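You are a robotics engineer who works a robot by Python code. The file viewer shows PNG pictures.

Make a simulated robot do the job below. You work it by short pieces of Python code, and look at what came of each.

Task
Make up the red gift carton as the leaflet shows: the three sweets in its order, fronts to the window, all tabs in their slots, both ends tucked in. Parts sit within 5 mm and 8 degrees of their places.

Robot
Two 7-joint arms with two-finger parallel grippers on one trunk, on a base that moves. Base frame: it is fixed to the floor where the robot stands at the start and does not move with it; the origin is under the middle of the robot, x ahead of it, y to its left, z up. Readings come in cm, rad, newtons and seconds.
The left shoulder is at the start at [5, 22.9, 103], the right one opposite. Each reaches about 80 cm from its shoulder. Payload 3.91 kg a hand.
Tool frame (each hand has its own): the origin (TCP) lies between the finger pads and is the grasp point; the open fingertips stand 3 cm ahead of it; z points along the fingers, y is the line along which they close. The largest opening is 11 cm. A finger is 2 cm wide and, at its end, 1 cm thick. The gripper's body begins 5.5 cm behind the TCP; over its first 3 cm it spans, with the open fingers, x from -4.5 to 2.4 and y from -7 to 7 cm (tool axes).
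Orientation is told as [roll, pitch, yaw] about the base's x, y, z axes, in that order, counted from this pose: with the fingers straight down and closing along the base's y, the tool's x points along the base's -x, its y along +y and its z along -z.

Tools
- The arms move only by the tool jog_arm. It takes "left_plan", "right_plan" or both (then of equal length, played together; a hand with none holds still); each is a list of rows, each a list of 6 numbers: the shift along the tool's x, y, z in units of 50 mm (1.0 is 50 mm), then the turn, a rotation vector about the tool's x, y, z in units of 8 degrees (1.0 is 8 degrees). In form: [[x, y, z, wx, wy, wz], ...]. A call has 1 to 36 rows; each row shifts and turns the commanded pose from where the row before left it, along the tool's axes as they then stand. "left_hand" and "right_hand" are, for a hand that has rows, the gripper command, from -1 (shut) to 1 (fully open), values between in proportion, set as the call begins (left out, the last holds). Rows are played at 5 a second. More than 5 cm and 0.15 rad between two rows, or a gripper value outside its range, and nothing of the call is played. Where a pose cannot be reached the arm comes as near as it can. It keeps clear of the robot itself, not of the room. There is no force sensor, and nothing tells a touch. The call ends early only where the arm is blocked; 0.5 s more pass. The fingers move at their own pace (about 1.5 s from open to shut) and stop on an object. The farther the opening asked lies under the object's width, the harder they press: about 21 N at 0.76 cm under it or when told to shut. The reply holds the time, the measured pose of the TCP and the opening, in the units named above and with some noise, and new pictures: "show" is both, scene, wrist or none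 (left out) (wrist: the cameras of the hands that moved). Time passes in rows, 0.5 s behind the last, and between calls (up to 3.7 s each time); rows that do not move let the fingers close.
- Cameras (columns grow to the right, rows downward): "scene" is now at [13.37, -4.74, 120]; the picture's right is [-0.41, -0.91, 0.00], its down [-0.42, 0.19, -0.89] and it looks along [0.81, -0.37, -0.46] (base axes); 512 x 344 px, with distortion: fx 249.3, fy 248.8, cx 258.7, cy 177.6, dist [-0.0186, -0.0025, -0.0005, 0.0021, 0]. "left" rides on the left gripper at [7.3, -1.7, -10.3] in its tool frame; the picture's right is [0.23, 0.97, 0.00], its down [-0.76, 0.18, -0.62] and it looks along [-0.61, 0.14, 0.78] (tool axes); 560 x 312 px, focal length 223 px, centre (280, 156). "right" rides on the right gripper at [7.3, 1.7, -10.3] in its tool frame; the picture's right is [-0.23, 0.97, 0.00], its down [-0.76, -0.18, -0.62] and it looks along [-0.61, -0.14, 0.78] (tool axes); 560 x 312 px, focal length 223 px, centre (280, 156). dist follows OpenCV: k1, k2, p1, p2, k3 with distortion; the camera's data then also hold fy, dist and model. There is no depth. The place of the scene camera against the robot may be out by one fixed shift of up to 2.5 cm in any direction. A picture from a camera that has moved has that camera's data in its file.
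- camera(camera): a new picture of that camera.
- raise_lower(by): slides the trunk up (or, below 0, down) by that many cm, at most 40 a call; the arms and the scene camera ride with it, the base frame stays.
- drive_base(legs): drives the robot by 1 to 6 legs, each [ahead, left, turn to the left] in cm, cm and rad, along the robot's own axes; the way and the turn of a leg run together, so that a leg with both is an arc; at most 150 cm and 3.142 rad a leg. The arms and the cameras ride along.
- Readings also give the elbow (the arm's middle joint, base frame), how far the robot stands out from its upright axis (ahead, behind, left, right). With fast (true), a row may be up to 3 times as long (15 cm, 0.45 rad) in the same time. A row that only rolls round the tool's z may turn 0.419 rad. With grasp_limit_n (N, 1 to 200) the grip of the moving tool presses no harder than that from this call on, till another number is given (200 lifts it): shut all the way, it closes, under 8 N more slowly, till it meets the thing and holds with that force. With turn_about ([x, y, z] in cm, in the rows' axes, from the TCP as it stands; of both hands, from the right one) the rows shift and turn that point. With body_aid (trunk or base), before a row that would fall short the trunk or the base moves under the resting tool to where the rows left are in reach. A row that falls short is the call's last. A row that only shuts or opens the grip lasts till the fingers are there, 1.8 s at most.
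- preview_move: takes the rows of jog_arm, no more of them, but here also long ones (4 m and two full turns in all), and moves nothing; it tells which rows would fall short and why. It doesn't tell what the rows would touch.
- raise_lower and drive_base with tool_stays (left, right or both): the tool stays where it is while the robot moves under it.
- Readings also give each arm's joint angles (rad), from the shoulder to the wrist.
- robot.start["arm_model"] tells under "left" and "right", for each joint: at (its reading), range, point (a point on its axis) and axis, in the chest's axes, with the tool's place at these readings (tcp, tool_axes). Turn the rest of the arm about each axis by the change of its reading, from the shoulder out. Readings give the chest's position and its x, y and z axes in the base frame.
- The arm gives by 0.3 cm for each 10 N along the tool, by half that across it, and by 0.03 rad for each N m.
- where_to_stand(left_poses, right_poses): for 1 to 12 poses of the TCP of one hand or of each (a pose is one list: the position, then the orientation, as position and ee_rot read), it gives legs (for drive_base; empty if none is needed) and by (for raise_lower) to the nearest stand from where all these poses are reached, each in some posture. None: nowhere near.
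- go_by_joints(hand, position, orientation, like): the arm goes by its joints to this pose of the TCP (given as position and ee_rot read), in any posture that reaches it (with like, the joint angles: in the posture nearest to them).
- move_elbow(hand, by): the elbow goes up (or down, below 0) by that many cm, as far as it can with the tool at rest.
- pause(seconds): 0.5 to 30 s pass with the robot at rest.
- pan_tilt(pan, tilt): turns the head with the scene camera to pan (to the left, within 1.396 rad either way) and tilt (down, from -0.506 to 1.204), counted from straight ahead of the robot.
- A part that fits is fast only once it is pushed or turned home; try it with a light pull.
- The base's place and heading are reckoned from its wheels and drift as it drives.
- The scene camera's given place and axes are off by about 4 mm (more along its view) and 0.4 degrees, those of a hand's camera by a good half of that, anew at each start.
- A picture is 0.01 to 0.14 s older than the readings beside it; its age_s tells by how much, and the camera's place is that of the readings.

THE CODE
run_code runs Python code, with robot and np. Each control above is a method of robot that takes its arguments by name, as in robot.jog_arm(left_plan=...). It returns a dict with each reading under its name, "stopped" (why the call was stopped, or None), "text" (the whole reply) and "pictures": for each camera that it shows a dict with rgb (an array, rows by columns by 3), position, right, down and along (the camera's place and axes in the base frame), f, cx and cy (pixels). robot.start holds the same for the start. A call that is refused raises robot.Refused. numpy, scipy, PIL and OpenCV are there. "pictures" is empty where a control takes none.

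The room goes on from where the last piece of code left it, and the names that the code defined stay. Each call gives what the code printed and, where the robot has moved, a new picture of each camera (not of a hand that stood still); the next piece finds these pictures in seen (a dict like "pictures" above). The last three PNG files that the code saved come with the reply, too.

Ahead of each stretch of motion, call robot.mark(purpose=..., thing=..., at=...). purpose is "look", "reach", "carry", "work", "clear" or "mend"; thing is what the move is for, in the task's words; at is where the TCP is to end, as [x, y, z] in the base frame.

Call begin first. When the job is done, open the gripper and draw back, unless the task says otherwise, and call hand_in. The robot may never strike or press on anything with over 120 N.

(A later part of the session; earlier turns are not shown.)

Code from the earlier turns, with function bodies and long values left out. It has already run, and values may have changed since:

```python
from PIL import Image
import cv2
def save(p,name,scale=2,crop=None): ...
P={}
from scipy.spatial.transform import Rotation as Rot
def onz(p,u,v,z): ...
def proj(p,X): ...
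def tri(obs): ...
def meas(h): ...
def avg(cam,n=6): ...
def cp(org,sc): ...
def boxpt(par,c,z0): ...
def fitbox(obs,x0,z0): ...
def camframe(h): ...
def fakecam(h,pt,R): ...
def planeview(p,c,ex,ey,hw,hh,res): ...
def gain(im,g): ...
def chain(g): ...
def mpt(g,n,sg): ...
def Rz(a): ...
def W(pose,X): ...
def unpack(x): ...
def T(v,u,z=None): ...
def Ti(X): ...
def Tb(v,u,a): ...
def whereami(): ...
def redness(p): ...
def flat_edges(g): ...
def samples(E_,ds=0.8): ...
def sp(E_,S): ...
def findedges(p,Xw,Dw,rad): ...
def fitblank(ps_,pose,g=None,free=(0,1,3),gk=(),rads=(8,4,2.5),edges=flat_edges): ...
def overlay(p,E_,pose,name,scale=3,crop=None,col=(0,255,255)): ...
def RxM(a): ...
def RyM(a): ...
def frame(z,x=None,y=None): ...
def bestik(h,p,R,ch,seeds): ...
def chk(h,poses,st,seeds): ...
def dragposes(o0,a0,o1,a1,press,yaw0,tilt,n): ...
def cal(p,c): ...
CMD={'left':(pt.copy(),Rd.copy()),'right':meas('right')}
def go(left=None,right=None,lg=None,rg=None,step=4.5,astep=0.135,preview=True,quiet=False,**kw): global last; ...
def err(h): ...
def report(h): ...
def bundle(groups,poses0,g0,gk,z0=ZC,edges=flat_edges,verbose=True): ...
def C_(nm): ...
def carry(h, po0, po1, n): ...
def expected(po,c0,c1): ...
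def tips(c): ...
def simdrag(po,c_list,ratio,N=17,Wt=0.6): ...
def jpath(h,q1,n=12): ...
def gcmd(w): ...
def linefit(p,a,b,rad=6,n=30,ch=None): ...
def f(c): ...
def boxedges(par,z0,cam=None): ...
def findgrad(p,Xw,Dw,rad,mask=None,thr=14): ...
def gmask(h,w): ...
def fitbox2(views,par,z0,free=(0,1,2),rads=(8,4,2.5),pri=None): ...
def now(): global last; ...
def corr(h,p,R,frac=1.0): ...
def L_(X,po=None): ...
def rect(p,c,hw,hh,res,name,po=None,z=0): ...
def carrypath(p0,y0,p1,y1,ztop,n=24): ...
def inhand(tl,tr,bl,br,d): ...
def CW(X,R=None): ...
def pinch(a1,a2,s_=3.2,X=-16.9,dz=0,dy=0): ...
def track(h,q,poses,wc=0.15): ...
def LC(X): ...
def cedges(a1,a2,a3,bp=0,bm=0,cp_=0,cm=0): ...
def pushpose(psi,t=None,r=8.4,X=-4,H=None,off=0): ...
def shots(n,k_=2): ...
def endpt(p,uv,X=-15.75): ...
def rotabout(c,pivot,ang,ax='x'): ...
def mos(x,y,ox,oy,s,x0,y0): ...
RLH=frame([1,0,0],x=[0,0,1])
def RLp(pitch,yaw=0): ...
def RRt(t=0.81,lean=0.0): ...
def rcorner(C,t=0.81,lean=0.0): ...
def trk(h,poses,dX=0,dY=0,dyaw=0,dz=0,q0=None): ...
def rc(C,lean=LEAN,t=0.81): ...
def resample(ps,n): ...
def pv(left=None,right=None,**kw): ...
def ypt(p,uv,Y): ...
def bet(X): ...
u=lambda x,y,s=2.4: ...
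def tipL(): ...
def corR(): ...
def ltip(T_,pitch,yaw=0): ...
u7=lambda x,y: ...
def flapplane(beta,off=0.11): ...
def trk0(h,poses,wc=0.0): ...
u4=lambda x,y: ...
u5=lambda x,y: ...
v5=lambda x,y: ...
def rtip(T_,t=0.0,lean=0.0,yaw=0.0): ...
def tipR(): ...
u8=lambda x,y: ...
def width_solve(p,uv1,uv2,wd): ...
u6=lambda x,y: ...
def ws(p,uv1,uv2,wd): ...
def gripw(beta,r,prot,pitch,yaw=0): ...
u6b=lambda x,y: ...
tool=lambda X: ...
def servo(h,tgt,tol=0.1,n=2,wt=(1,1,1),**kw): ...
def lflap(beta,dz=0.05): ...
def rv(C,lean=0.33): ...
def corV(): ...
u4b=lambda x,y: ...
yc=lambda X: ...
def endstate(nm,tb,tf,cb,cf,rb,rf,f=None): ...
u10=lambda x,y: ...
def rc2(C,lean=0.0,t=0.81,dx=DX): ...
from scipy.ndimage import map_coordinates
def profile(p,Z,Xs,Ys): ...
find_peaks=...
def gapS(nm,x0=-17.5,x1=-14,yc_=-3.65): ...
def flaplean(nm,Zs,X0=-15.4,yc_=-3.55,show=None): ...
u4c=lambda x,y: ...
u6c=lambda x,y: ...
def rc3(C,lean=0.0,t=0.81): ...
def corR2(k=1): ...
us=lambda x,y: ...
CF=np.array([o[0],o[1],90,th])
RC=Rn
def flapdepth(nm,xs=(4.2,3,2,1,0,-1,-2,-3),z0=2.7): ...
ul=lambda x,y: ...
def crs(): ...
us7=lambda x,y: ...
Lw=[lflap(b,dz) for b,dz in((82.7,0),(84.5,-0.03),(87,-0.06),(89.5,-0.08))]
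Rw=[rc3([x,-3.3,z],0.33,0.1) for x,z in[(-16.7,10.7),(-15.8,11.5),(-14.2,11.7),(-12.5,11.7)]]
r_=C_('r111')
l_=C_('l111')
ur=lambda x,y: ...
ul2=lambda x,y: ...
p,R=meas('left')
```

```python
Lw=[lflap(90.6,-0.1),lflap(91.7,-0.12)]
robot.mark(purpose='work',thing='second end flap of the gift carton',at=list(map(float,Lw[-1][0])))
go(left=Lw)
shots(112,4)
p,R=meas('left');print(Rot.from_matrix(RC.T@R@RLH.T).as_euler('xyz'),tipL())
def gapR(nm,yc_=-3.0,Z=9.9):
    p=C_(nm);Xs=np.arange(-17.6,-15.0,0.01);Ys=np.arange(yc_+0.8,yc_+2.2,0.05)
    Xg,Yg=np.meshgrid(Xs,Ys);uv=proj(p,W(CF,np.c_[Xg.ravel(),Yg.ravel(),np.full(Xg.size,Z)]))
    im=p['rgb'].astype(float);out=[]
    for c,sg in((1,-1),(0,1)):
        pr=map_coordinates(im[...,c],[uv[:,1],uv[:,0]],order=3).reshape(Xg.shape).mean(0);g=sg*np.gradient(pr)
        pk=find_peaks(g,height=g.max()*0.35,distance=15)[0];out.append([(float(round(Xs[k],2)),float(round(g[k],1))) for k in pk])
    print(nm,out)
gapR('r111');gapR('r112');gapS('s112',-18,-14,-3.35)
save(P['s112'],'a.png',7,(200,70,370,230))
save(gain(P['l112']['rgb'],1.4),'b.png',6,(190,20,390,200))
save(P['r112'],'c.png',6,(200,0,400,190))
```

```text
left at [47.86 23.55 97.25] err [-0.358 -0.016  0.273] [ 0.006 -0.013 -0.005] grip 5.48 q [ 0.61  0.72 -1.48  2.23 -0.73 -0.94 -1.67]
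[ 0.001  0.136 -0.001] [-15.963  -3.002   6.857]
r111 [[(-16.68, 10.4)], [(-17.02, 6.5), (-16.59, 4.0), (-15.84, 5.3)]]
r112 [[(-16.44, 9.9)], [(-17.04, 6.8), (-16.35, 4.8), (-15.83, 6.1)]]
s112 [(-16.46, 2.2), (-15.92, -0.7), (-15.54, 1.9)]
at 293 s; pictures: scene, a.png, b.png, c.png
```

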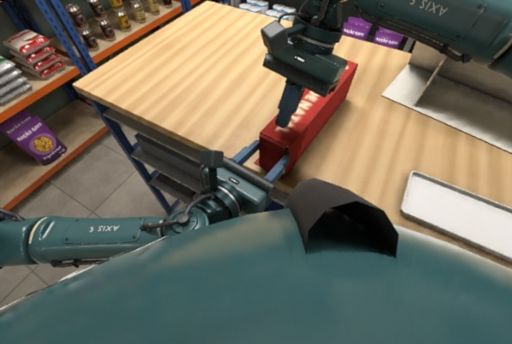

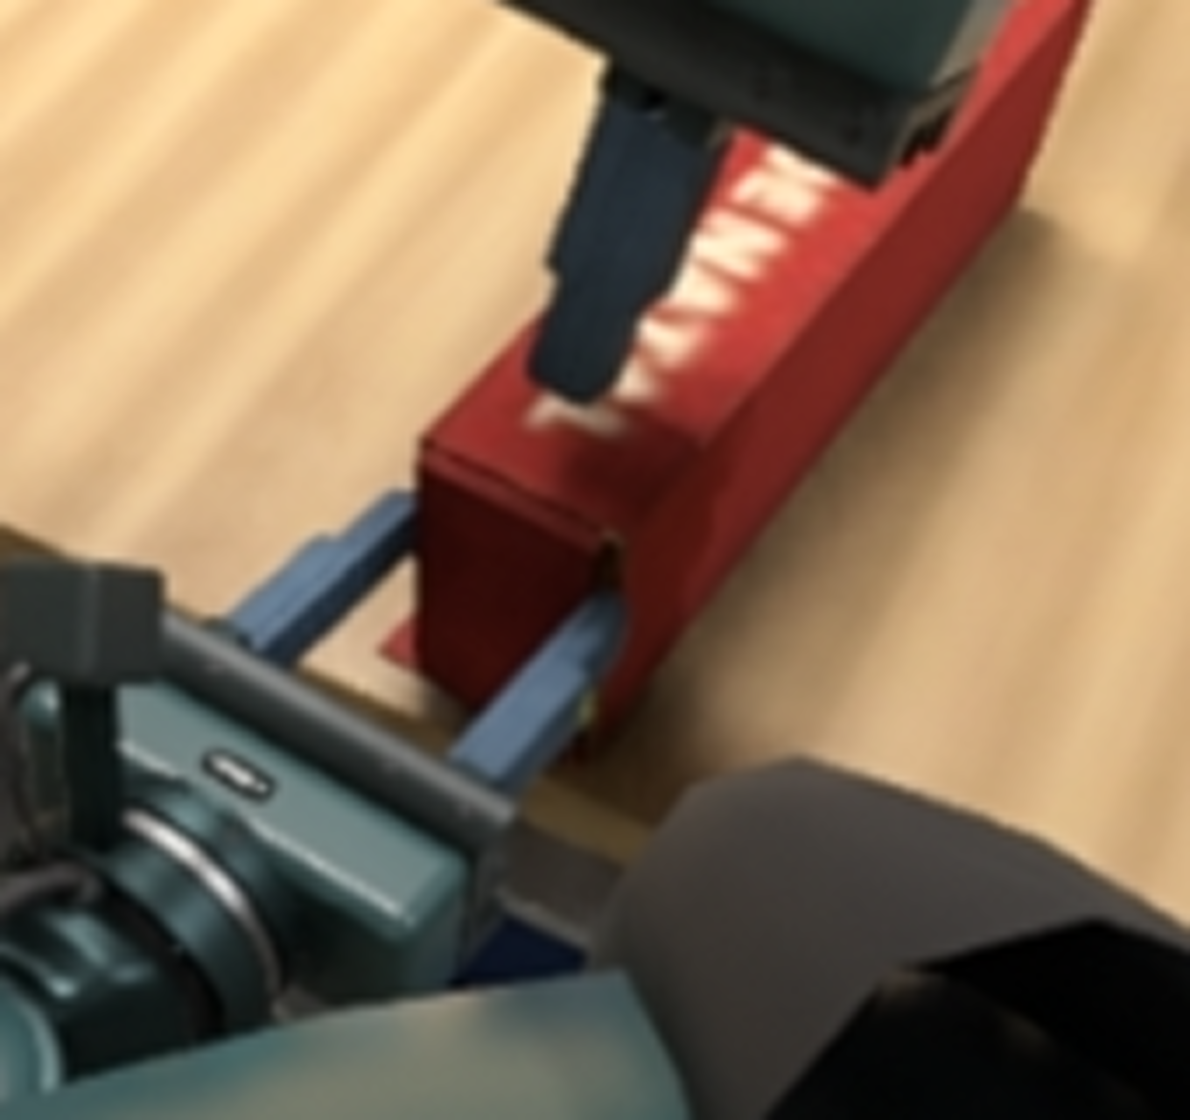

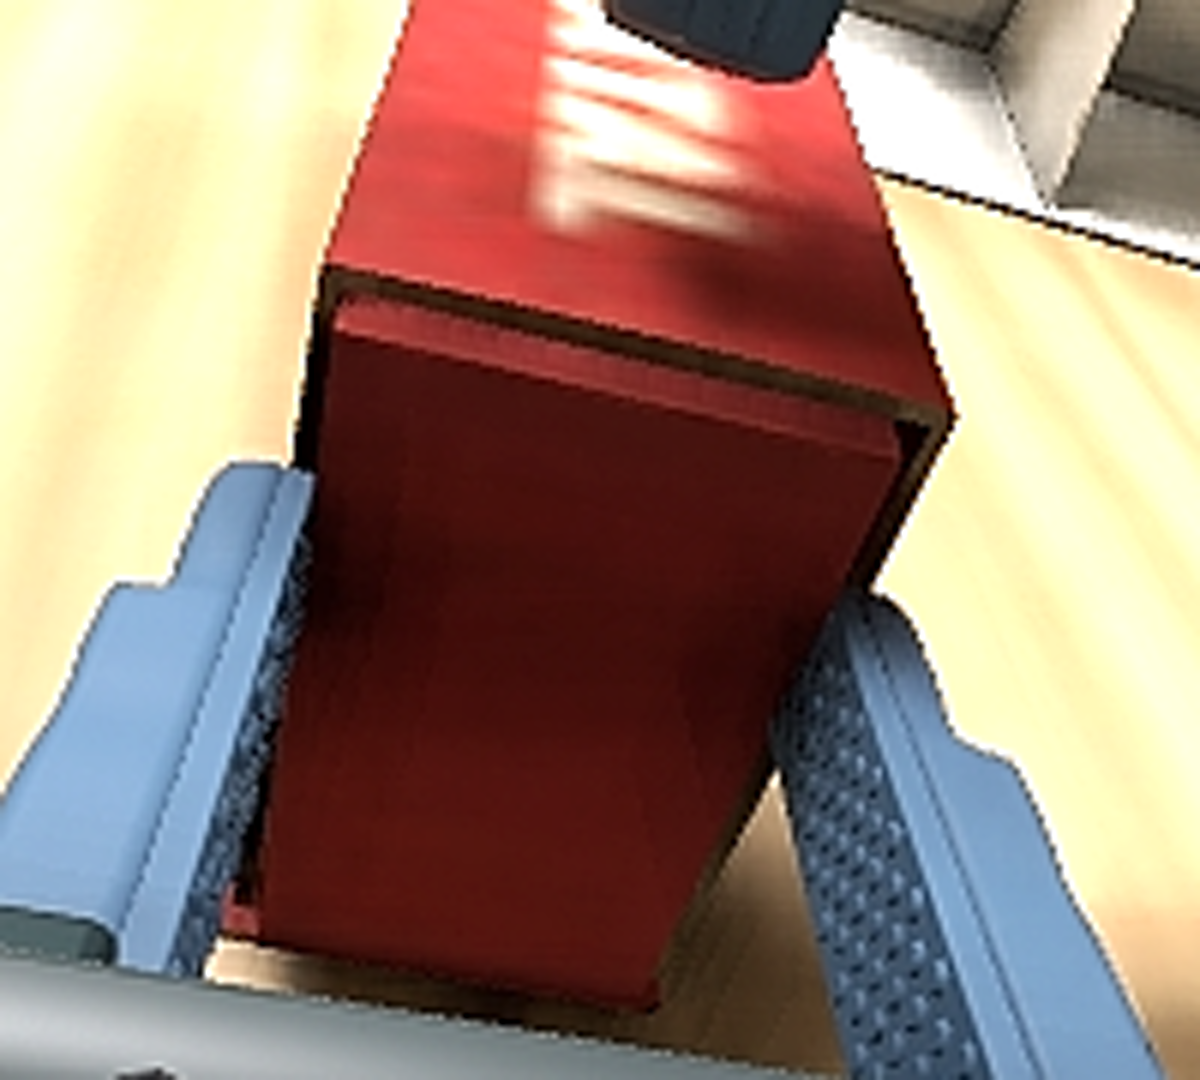

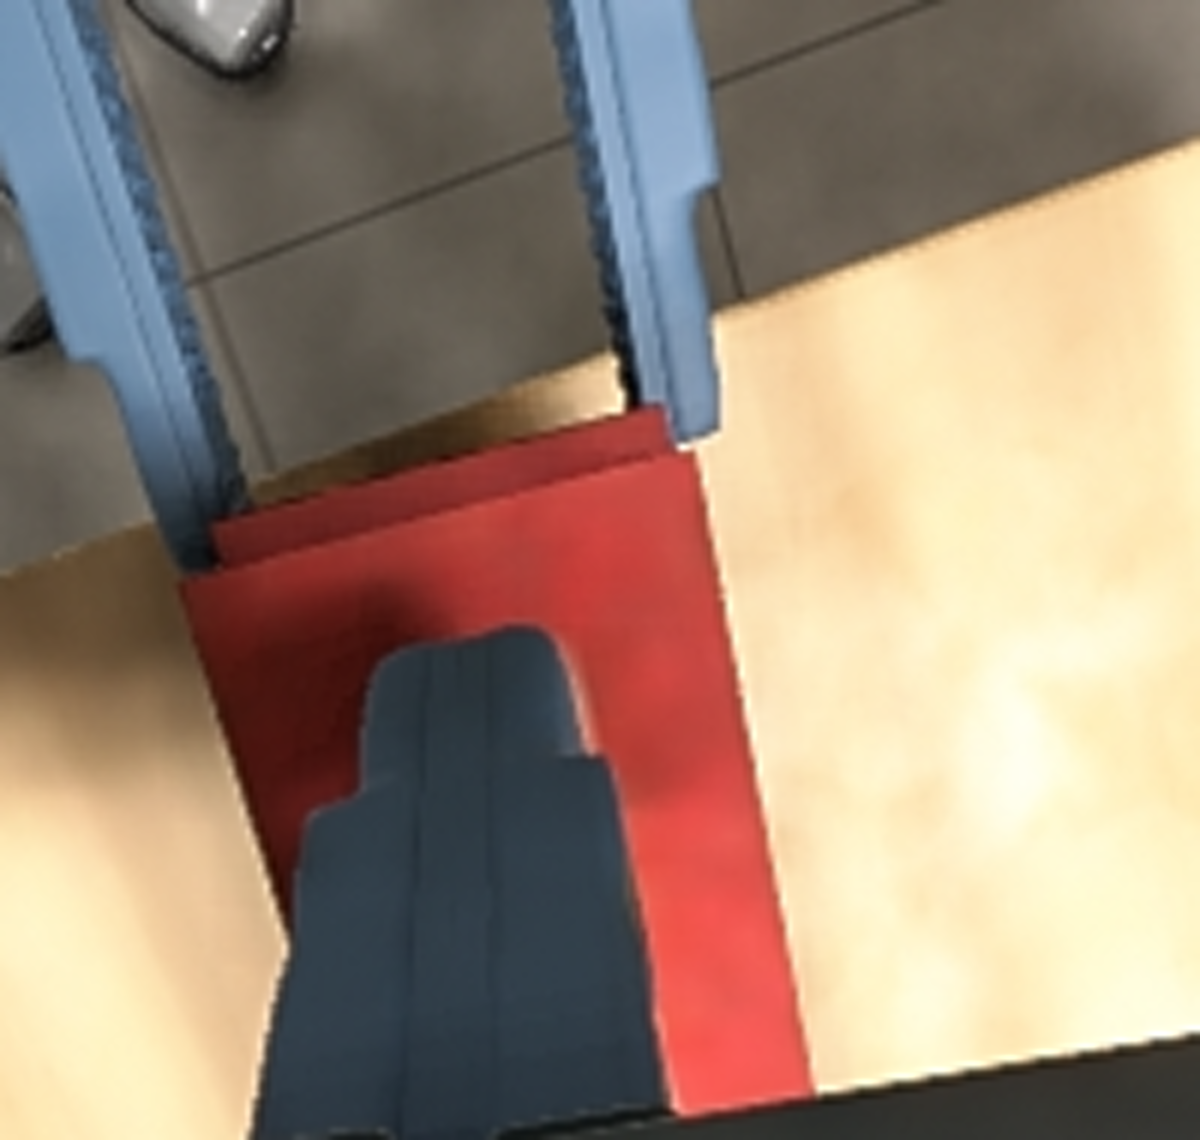

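```python
p,R=meas('left')
robot.mark(purpose='clear',thing='second end flap of the gift carton',at=list(map(float,p)))
last=robot.jog_arm(left_plan=[[0]*6],left_hand=gcmd(8.6));print(last['left_grip_width'],last['clock'])
shots(113,4)
p,R=meas('left');print(Rot.from_matrix(RC.T@R@RLH.T).as_euler('xyz'),tipL())
gapR('r113');gapS('s113',-18,-14,-3.35)
save(P['s113'],'a.png',7,(200,70,370,230))
save(gain(P['l113']['rgb'],1.4),'b.png',6,(190,20,390,200))
save(P['r113'],'c.png',6,(200,0,400,190))
```

```text
8.57 293.9
[-0.003  0.15  -0.002] [-15.743  -2.902   6.447]
r113 [[(-16.31, 12.7)], [(-17.0, 7.2), (-16.22, 4.8), (-15.7, 5.5)]]
s113 [(-17.84, -0.6), (-17.7, -0.6), (-17.54, -0.6), (-17.4, -0.6), (-17.24, -0.6), (-17.12, -0.5), (-16.3, 2.0), (-15.76, -1.0), (-15.38, 2.2)]
at 294 s; pictures: scene, left, a.png, b.png, c.png
```

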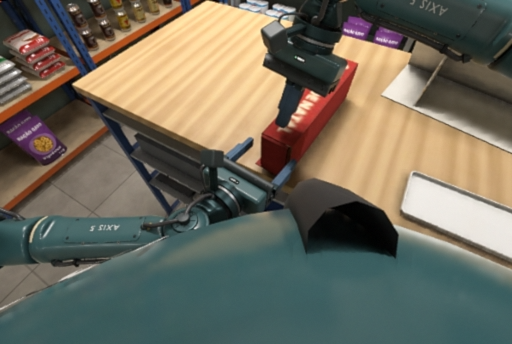

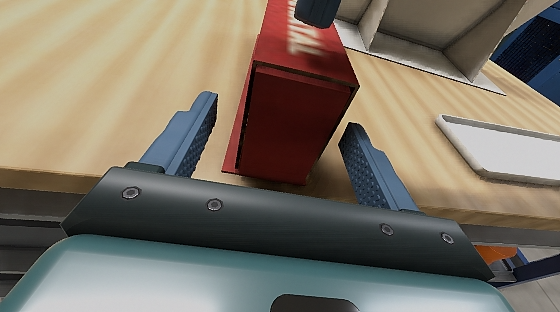

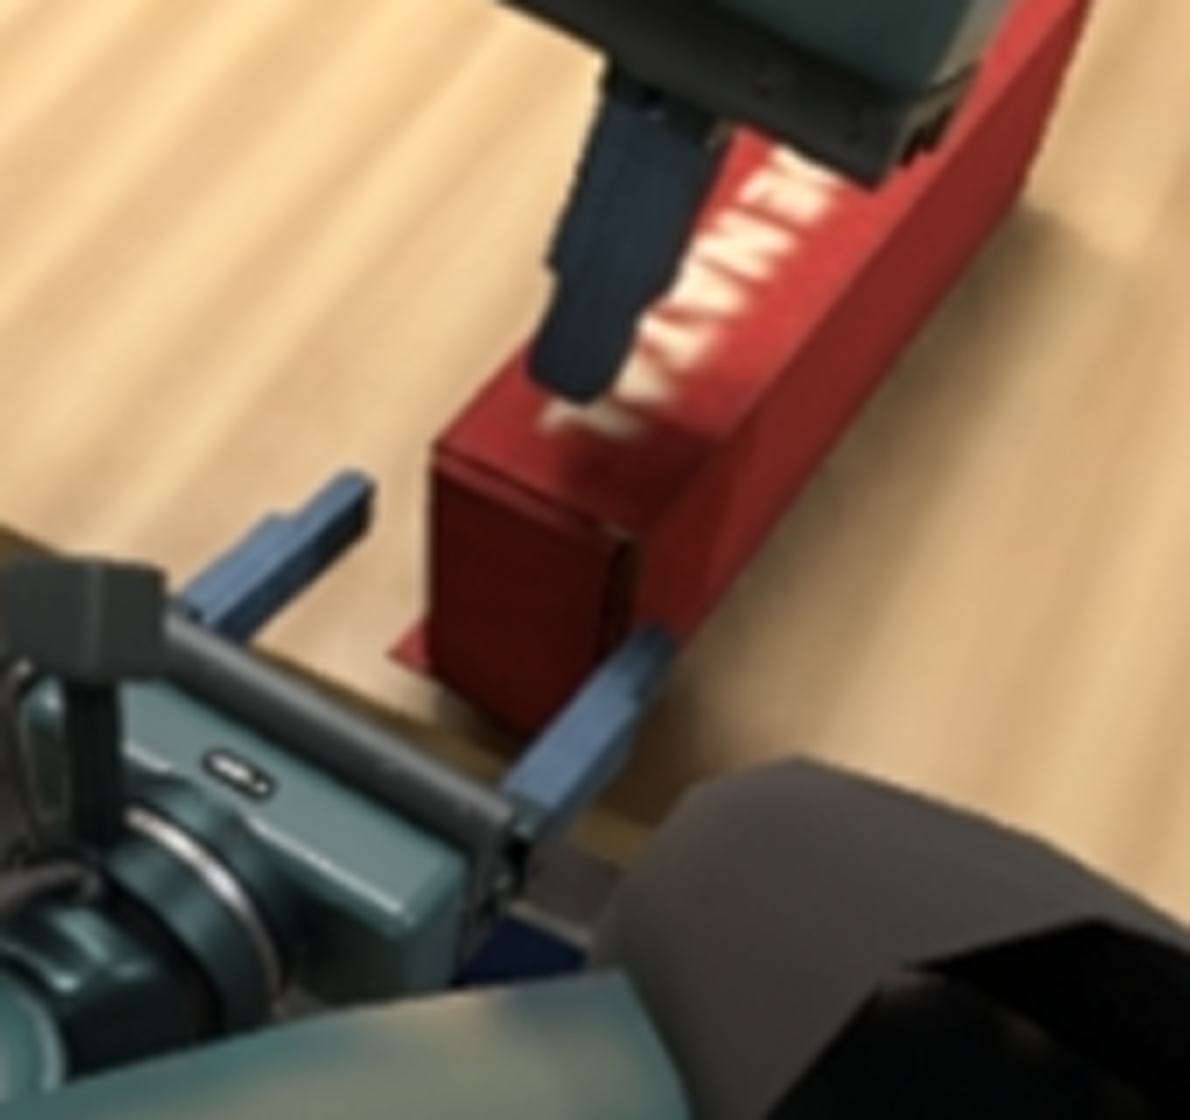

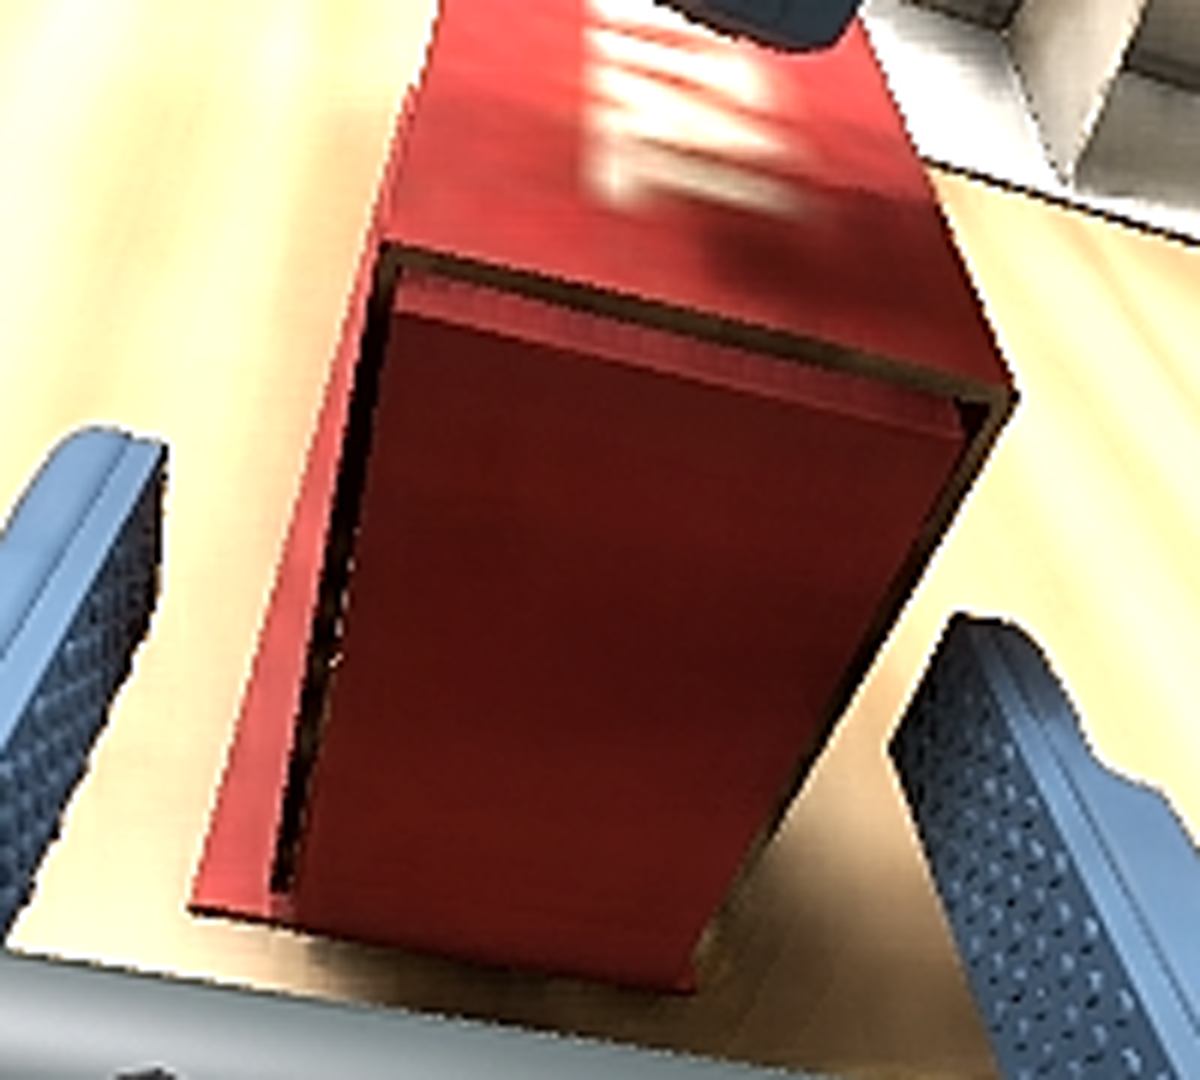

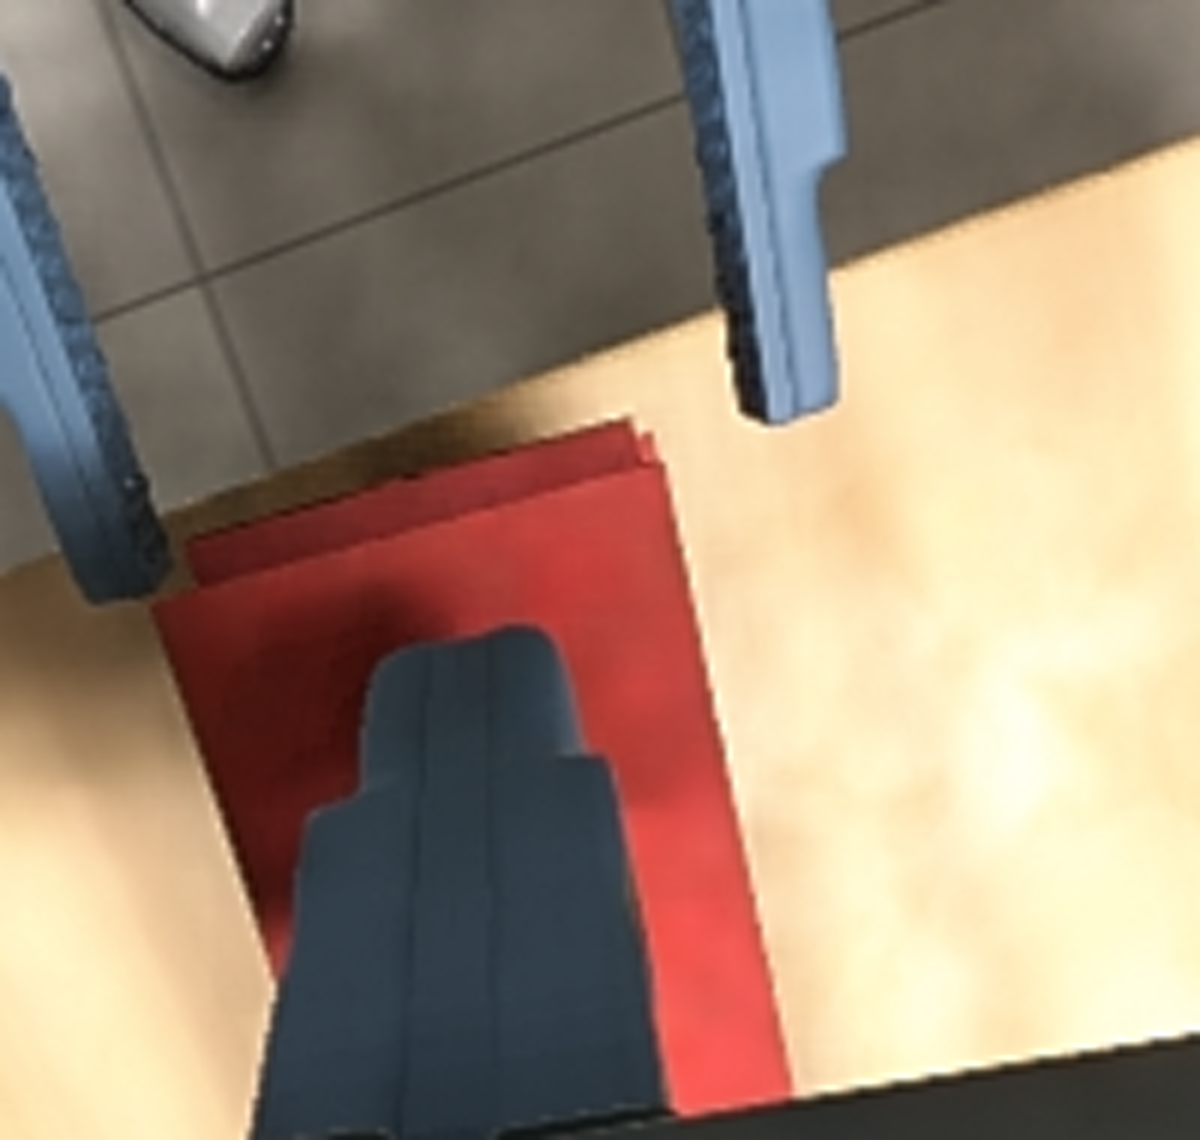

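```python
r_=C_('r113');l_=C_('l113')
for nm,obs in dict(creaseP=[(l_,*ul2(393,310)),(r_,*ur(629,417))],creaseM=[(l_,*ul2(965,438)),(r_,*ur(185,542))],topP=[(l_,*ul2(385,240)),(r_,*ur(664,462))],topM=[(l_,*ul2(1019,393)),(r_,*ur(153,606))],lip=[(l_,*ul2(190,905)),(r_,*ur(652,431))]).items():
    X,e=tri(obs);print(nm,LC(X).round(2),np.round(e,2))
for nm,q,z in(('lip upper',(190,905),0.22),('wall foot',(272,887),0.22),('root P',(292,922),0.05),('root M',(695,992),0.05)):print(nm,LC(onz(l_,*ul2(*q),90+z)).round(2))
flaplean('l113',[9,8,7,6,5,4,3,2,1],X0=-16.25,yc_=-3.4)
# green sweet from the earlier pictures (before the flap was shut)
l1=C_('l101');r1=C_('r101');l2=C_('l102');s2=C_('s102')
ua=lambda x,y:mos(x,y,0,0,6,240,0);ub=lambda x,y:mos(x,y,0,0,7,230,40);uc=lambda x,y:mos(x,y,0,0,7,270,60)
for nm,obs in dict(gP=[(l1,*ua(470,412)),(r1,*ub(738,845)),(l2,*uc(204,198))],topP=[(l1,*ua(480,299)),(r1,*ub(846,828)),(l2,*uc(199,72))]).items():
    X,e=tri(obs);print(nm,LC(X).round(2),np.round(e,2))
Lw=[ltip([-18.9,-2.7,6.8],0.15,-0.03),ltip([-20,6,9],0.12,-0.22),ltip([-20,19,13],0.1,-0.55)]
Rw=[rc3([-12.6,-3.8,15],0.33,0.1),rc3([-14,-10,20],0.3,0.15),rc3([-17,-21,24],0.25,0.2)]
CMD['left']=meas('left');CMD['right']=meas('right')
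trk0('left',Lw);trk0('right',Rw);pv(left=Lw,right=Rw)
```

```text
creaseP [-16.29  -0.66   9.77] [0.1 0.1]
creaseM [-16.23  -6.2    9.81] [0.05 0.05]
topP [-15.7   -0.44  10.11] [0.13 0.13]
topM [-15.6   -6.76  10.07] [0.05 0.05]
lip [-16.1    0.83   0.45] [0.12 0.12]
lip upper [-15.94   0.74   0.22]
wall foot [-15.37  -0.32   0.22]
root P [-15.8   -0.69   0.05]
root M [-15.83  -6.75   0.05]
l113 Z 9.3 flap w 5.87 -> X -16.74 Yc -3.26 | sleeve w 6.16 c -3.46
l113 Z 7.9 flap w 5.54 -> X -16.08 Yc -3.54 | sleeve w 6.18 c -3.45
l113 Z 6.9 flap w 5.56 -> X -16.12 Yc -3.53 | sleeve w 6.21 c -3.41
l113 Z 5.9 flap w 5.53 -> X -16.07 Yc -3.52 | sleeve w 6.33 c -3.33
l113 Z 4.8 flap w 5.54 -> X -16.09 Yc -3.51 | sleeve w 6.43 c -3.27
l113 Z 3.8 flap w 5.54 -> X -16.09 Yc -3.50 | sleeve w 6.24 c -3.35
l113 Z 3.0 flap w 5.61 -> X -16.23 Yc -3.45 | sleeve w 6.07 c -3.40
l113 Z 1.9 flap w 5.59 -> X -16.18 Yc -3.45 | sleeve w 6.55 c -3.63
code173:10: RuntimeWarning: invalid value encountered in scalar divide
  m=(Ys>yc_+lo)&(Ys<yc_+hi);s_=np.clip(sig[m],0,None);s_=np.clip(s_-0.5*s_.max(),0,None);return (Ys[m]*s_).sum()/s_.sum()
l113 Z nan flap w nan -> X nan Yc nan | sleeve w 6.20 c -3.47
gP [-15.37  -0.88   8.3 ] [0.05 0.13 0.08]
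topP [-15.73  -0.35   9.98] [0.01 0.1  0.1 ]
   [-21.8  -2.6   7.2] [ 0.58  0.82 -1.5   2.32 -0.78 -0.91 -1.65] e 0.00 elb [-59.2  21.4  12.6] wr [-40.5  -2.1  10.1]
   [-22.8   6.6   9.3] [ 0.61  1.17 -1.31  2.25 -1.04 -0.37 -1.16] e 0.01 elb [-66.2  24.9  20.5] wr [-41.2  10.7  11.6]
   [-22.5  20.5  13.3] [ 1.37  1.28 -1.86  1.74 -2.83 -0.68  0.94] e 0.00 elb [-65.2  27.1  28.9] wr [-38.6  30.4  15.2]
   [-12.6  -3.9  18.1] [ 1.5   0.39 -1.34  1.56 -1.33  1.62 -1.37] e 0.00 elb [ -4.4 -35.2  29.9] wr [-6.5 -5.8 36. ]
   [-14.1 -10.1  23.1] [ 1.56  0.58 -1.25  1.83 -1.25  1.65 -1.25] e 0.00 elb [ -3.6 -41.2  31.8] wr [ -8.5 -13.   41. ]
   [-17.2 -21.2  27.1] [ 1.61  0.92 -1.1   2.21 -1.07  1.68 -1.16] e 0.00 elb [ -5.  -51.5  33.3] wr [-12.6 -25.   45.1]
8 every row is in reach
at 294 s; pictures: scene
```

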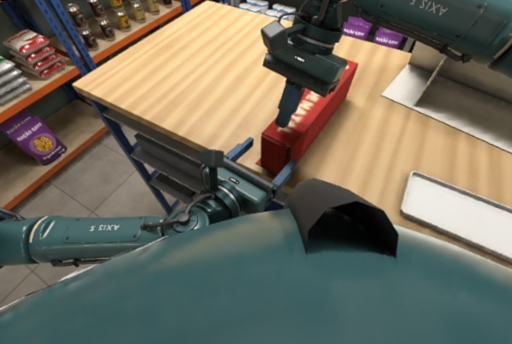

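```python
Lw=[ltip([-18.9,-2.7,6.8],0.15,-0.01),ltip([-20,6,8.5],0.18,-0.02),ltip([-20.5,17,11],0.22,-0.03)]
trk0('left',Lw)
Lw[0]=Lw[0]+(1.6,)
robot.mark(purpose='clear',thing='gift carton',at=list(map(float,Lw[-1][0])))
go(left=Lw,right=Rw,rg=1.0,lg=1.0,step=3.5)
shots(114,4)
save(P['s114'],'a.png',6,(220,30,400,210))
save(gain(P['l114']['rgb'],1.15),'b.png',2.4)
save(P['r114'],'c.png',2.4)
```

```text
[-21.8  -2.7   7.2] [ 0.57  0.8  -1.5   2.32 -0.78 -0.94 -1.66] e 0.00 elb [-59.   21.2  12.3] wr [-40.6  -2.5  10.1]
   [-22.9   6.1   9. ] [ 0.66  1.1  -1.42  2.34 -0.7  -0.7  -1.5 ] e 0.00 elb [-64.3  24.8  19.3] wr [-41.5   6.4  12.4]
   [-23.3  17.1  11.6] [ 0.74  1.36 -1.28  2.21 -0.7  -0.31 -1.25] e 0.00 elb [-69.1  25.5  25.7] wr [-41.9  17.6  15.8]
left at [ 40.74  42.8  101.66] err [ 0.073 -0.031  0.027] [ 0.004 -0.003  0.008] grip 10.98 q [ 0.71  1.35 -1.25  2.21 -0.69 -0.33 -1.27]
right at [ 51.6    5.94 117.24] err [-0.319  0.189  0.162] [-0.002 -0.     0.001] grip 11.0 q [ 1.61  0.91 -1.09  2.21 -1.07  1.68 -1.14]
at 296 s; pictures: scene, right, left, a.png, b.png, c.png
```

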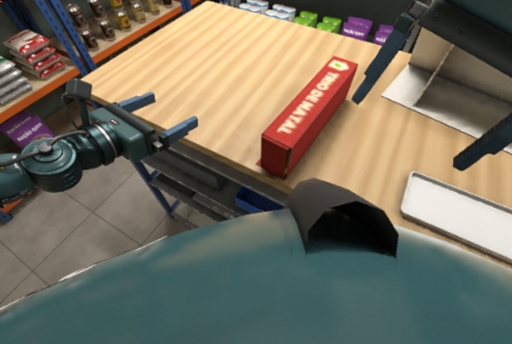

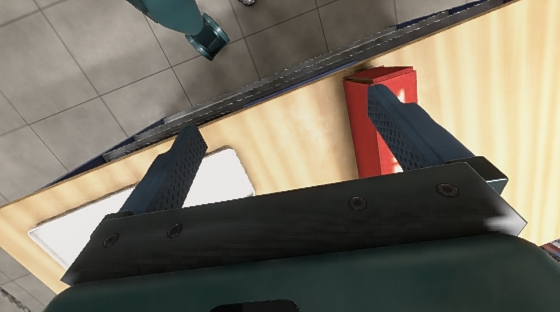

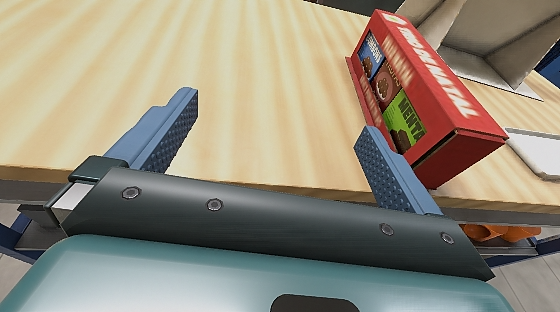

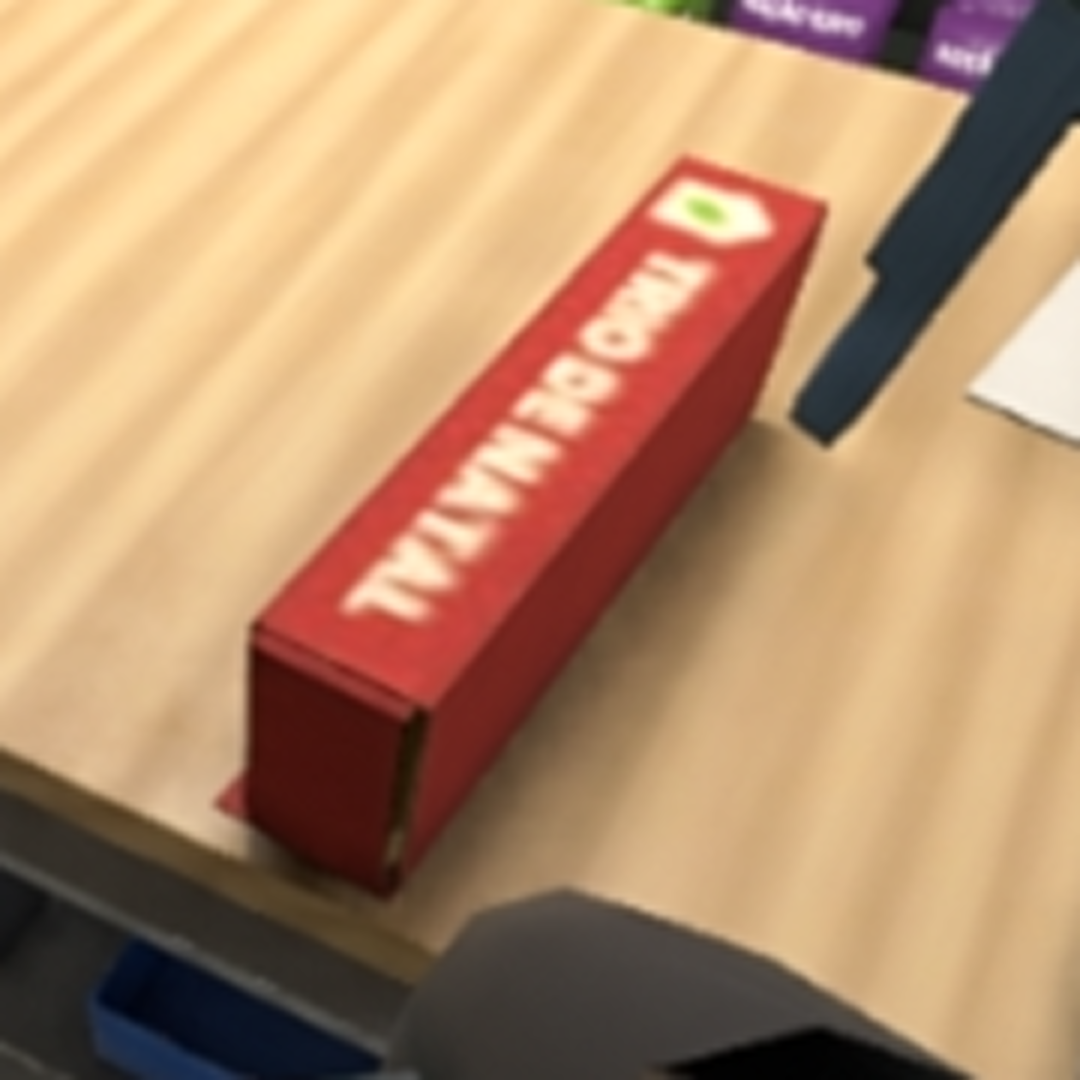

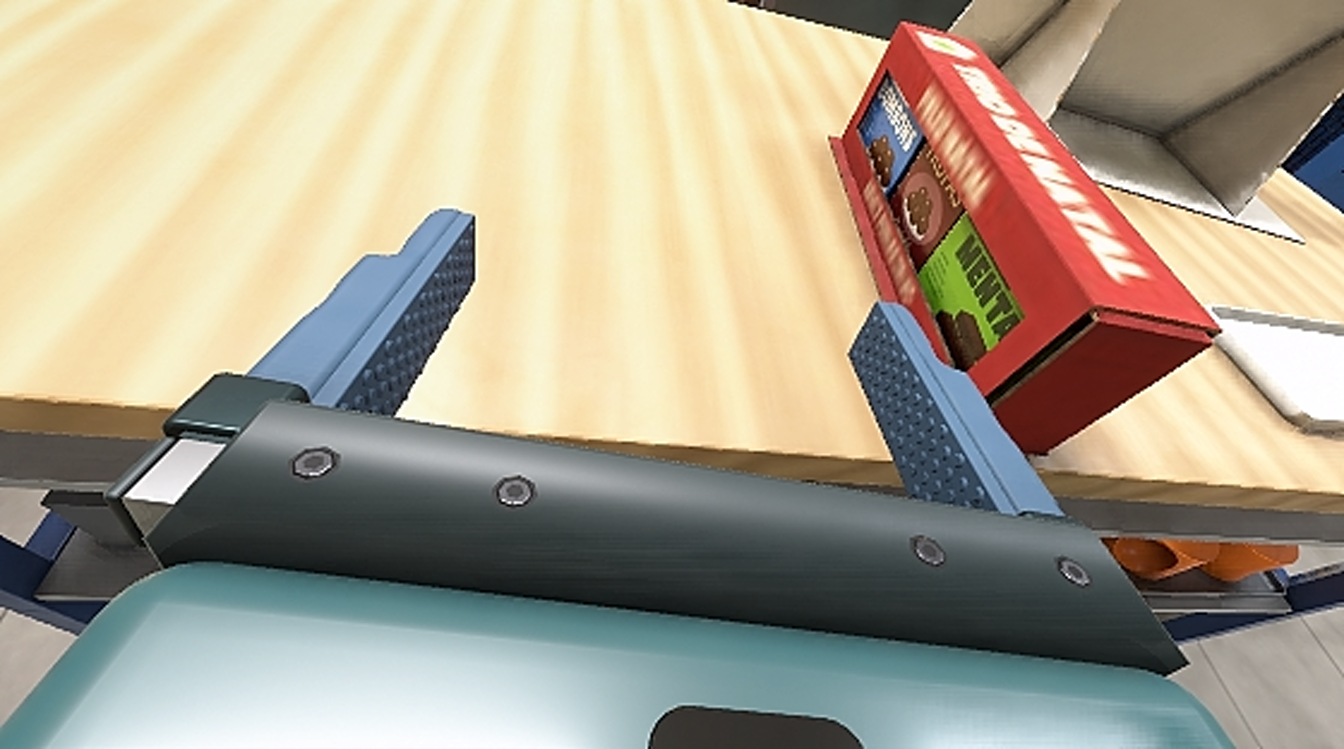

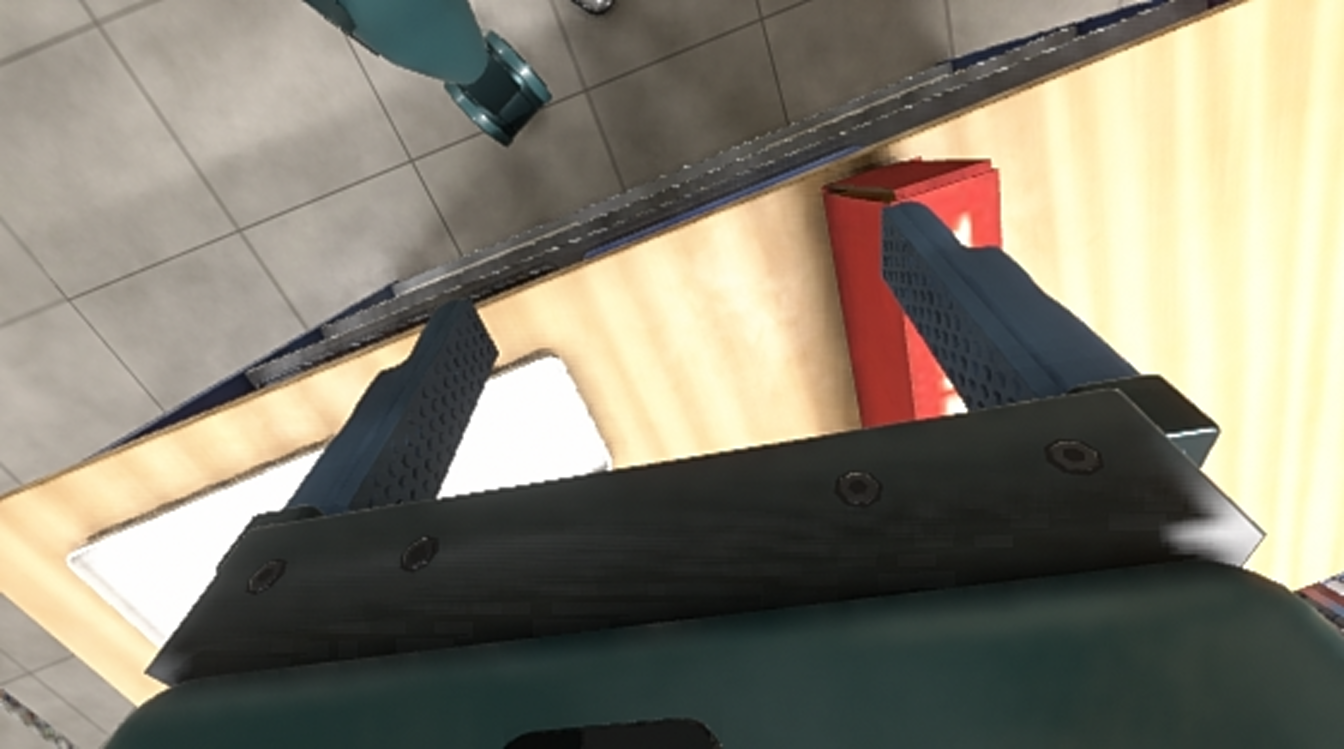

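```python
last=robot.pause(seconds=5)
shots(115,8)
gapS('s114',-18,-14,-3.7);gapS('s115',-18,-14,-3.7)
for c in 'lsr':
    d=np.abs(P[c+'114']['rgb'].astype(float)-P[c+'115']['rgb']).max(2);print(c,np.percentile(d,[50,99,99.9]))
l_=C_('l115');s_=C_('s115')
print('top +Y near',LC(onz(l_,*u(1097,307),100.05)),'far',LC(onz(l_,*u(899,23),100.05)))
def sideview(p,Y,x0=-19,x1=19,z0=-1,z1=11.5,s=34):
    Xs=np.arange(x1,x0,-1/s);Zs=np.arange(z1,z0,-1/s);Xg,Zg=np.meshgrid(Xs,Zs)
    Yg=Y+(-0.0)*Xg
    uv=proj(p,W(CF,np.c_[Xg.ravel(),Yg.ravel(),Zg.ravel()])).astype(np.float32)
    im=cv2.remap(p['rgb'],uv[:,0].reshape(Xg.shape),uv[:,1].reshape(Xg.shape),cv2.INTER_CUBIC)
    for X in np.arange(-15,16,5):cv2.line(im,(int((x1-X)*s),0),(int((x1-X)*s),12),(0,0,255),1)
    return im
im=np.vstack([sideview(l_,-0.4),sideview(l_,-0.9)])
Image.fromarray(gain(im,1.3)).save('a.png')
save(gain(P['l115']['rgb'],1.3),'b.png',6,(330,0,520,195))
save(P['s115'],'c.png',14,(310,40,375,110))
```

```text
s114 [(-16.3, 3.5), (-15.74, -0.8), (-15.38, 3.1)]
s115 [(-16.3, 3.5), (-15.74, -0.7), (-15.38, 3.1)]
l [ 8. 27. 81.]
s [ 1. 11. 23.]
r [ 2. 18. 54.]
top +Y near [-15.401  -0.673  10.05 ] far [15.838 -0.084 10.05 ]
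at 301 s; pictures: scene, a.png, b.png, c.png
```

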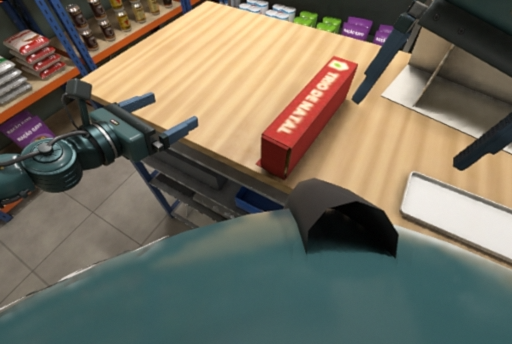

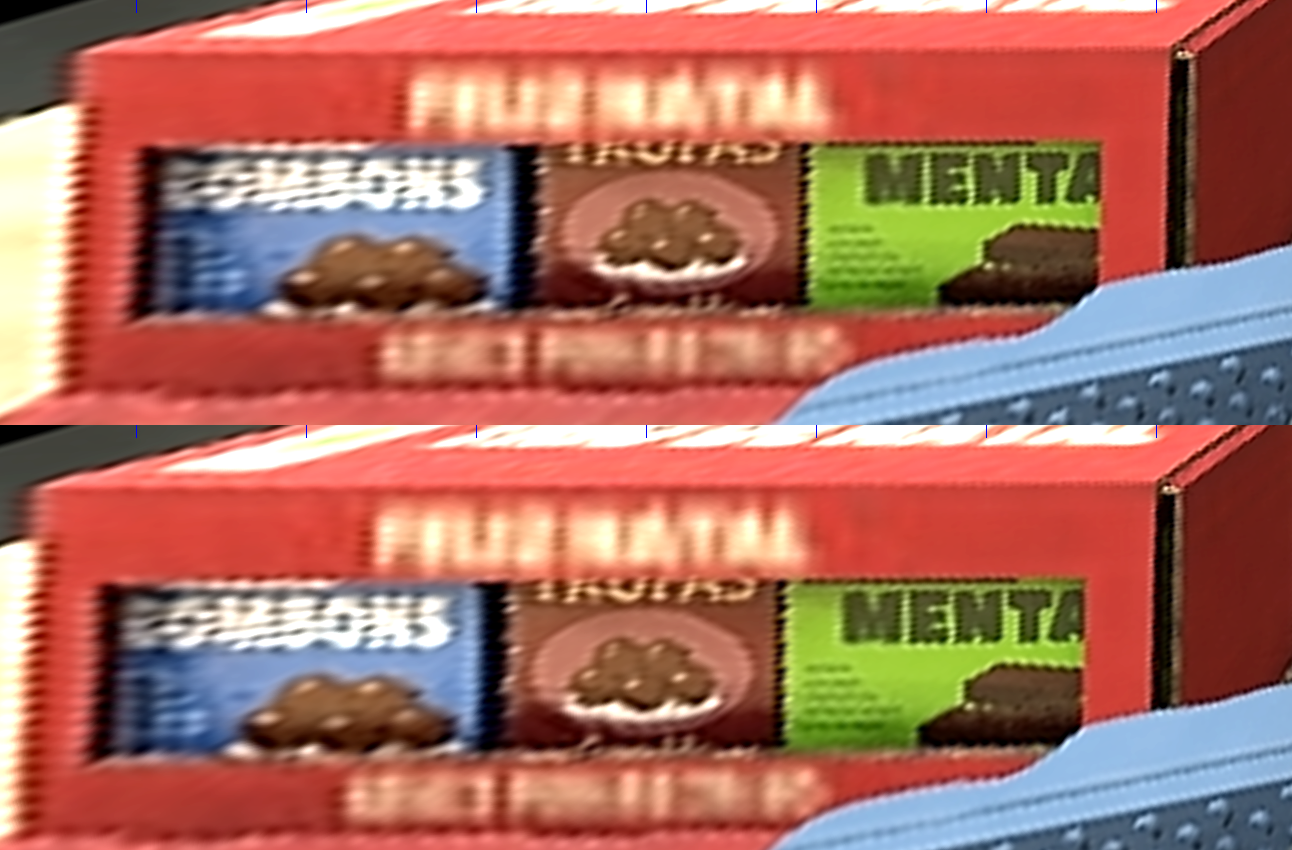

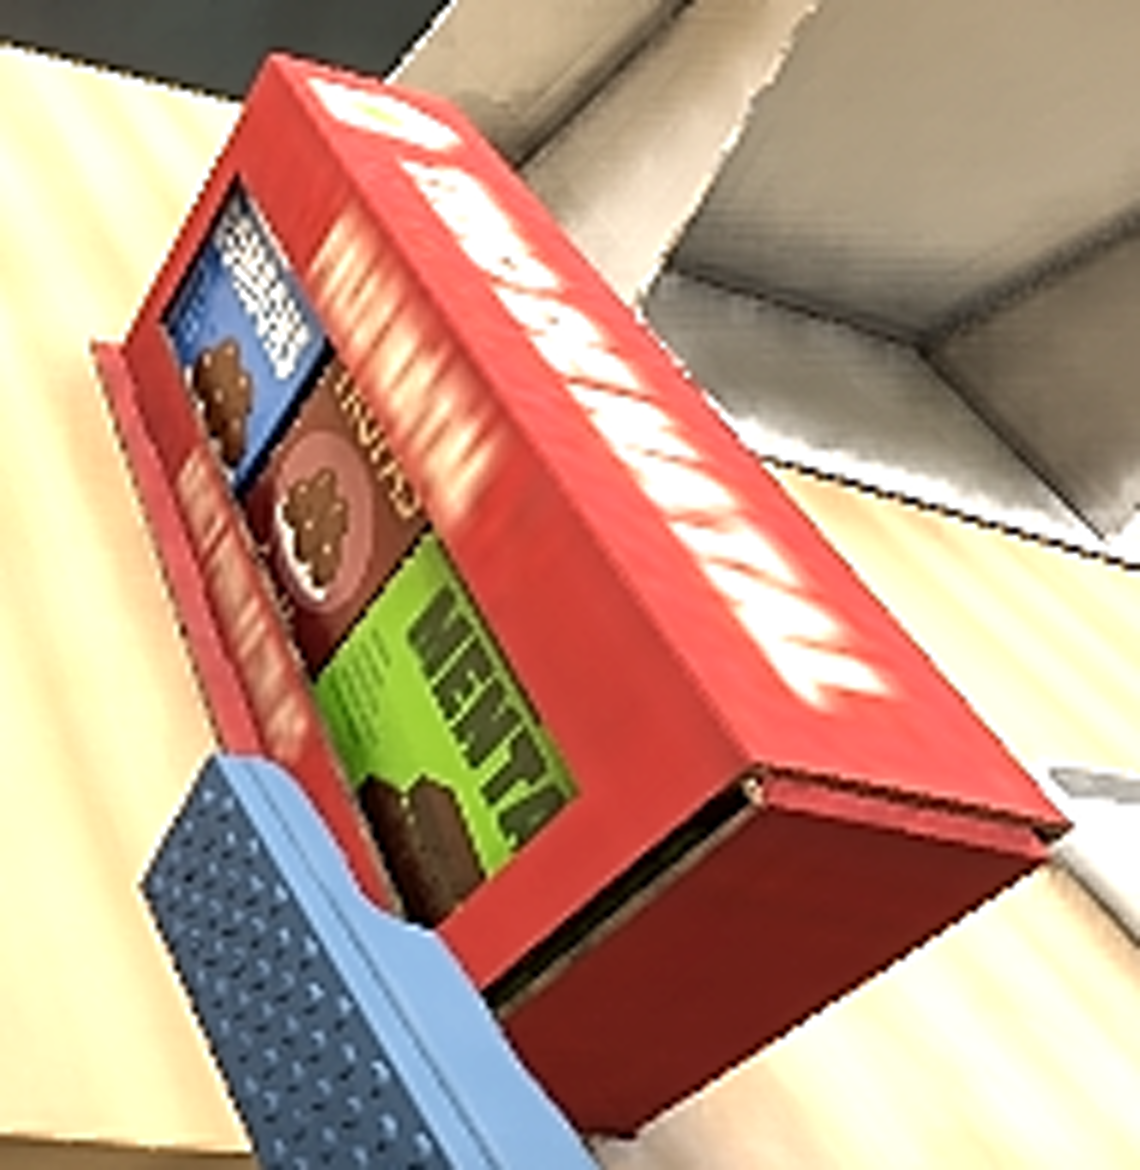

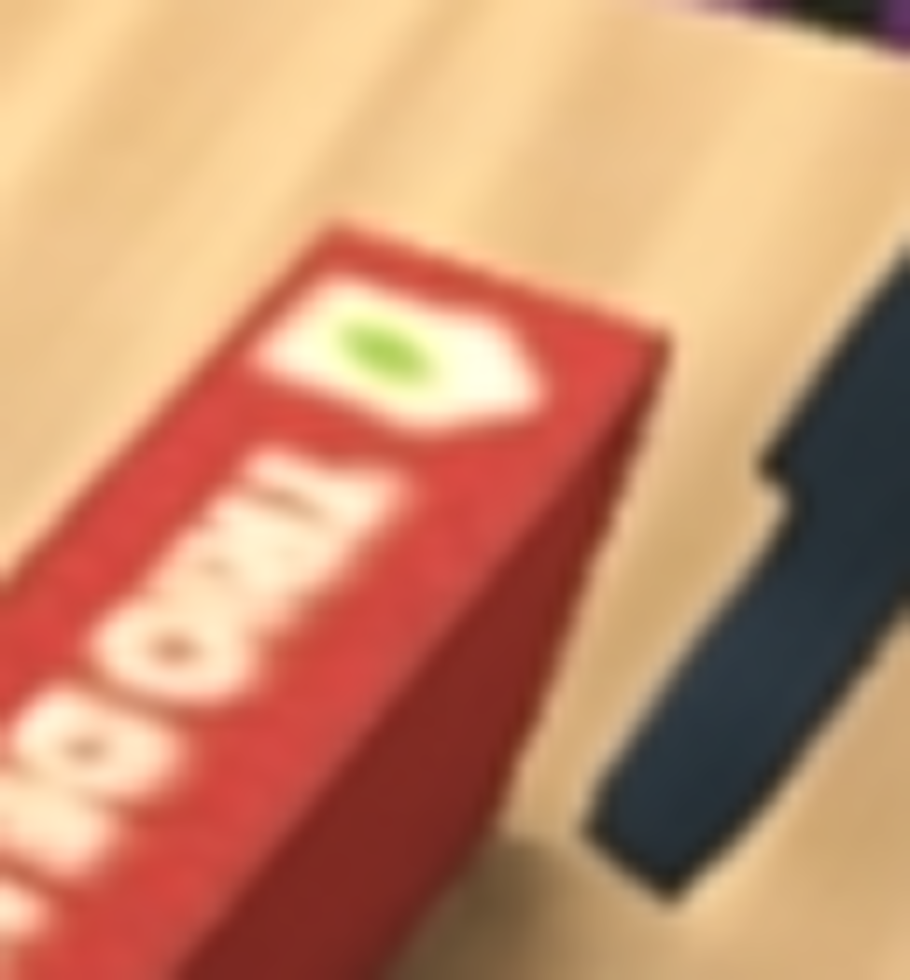

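Request:
hand_in()

```text
Handed in.
```

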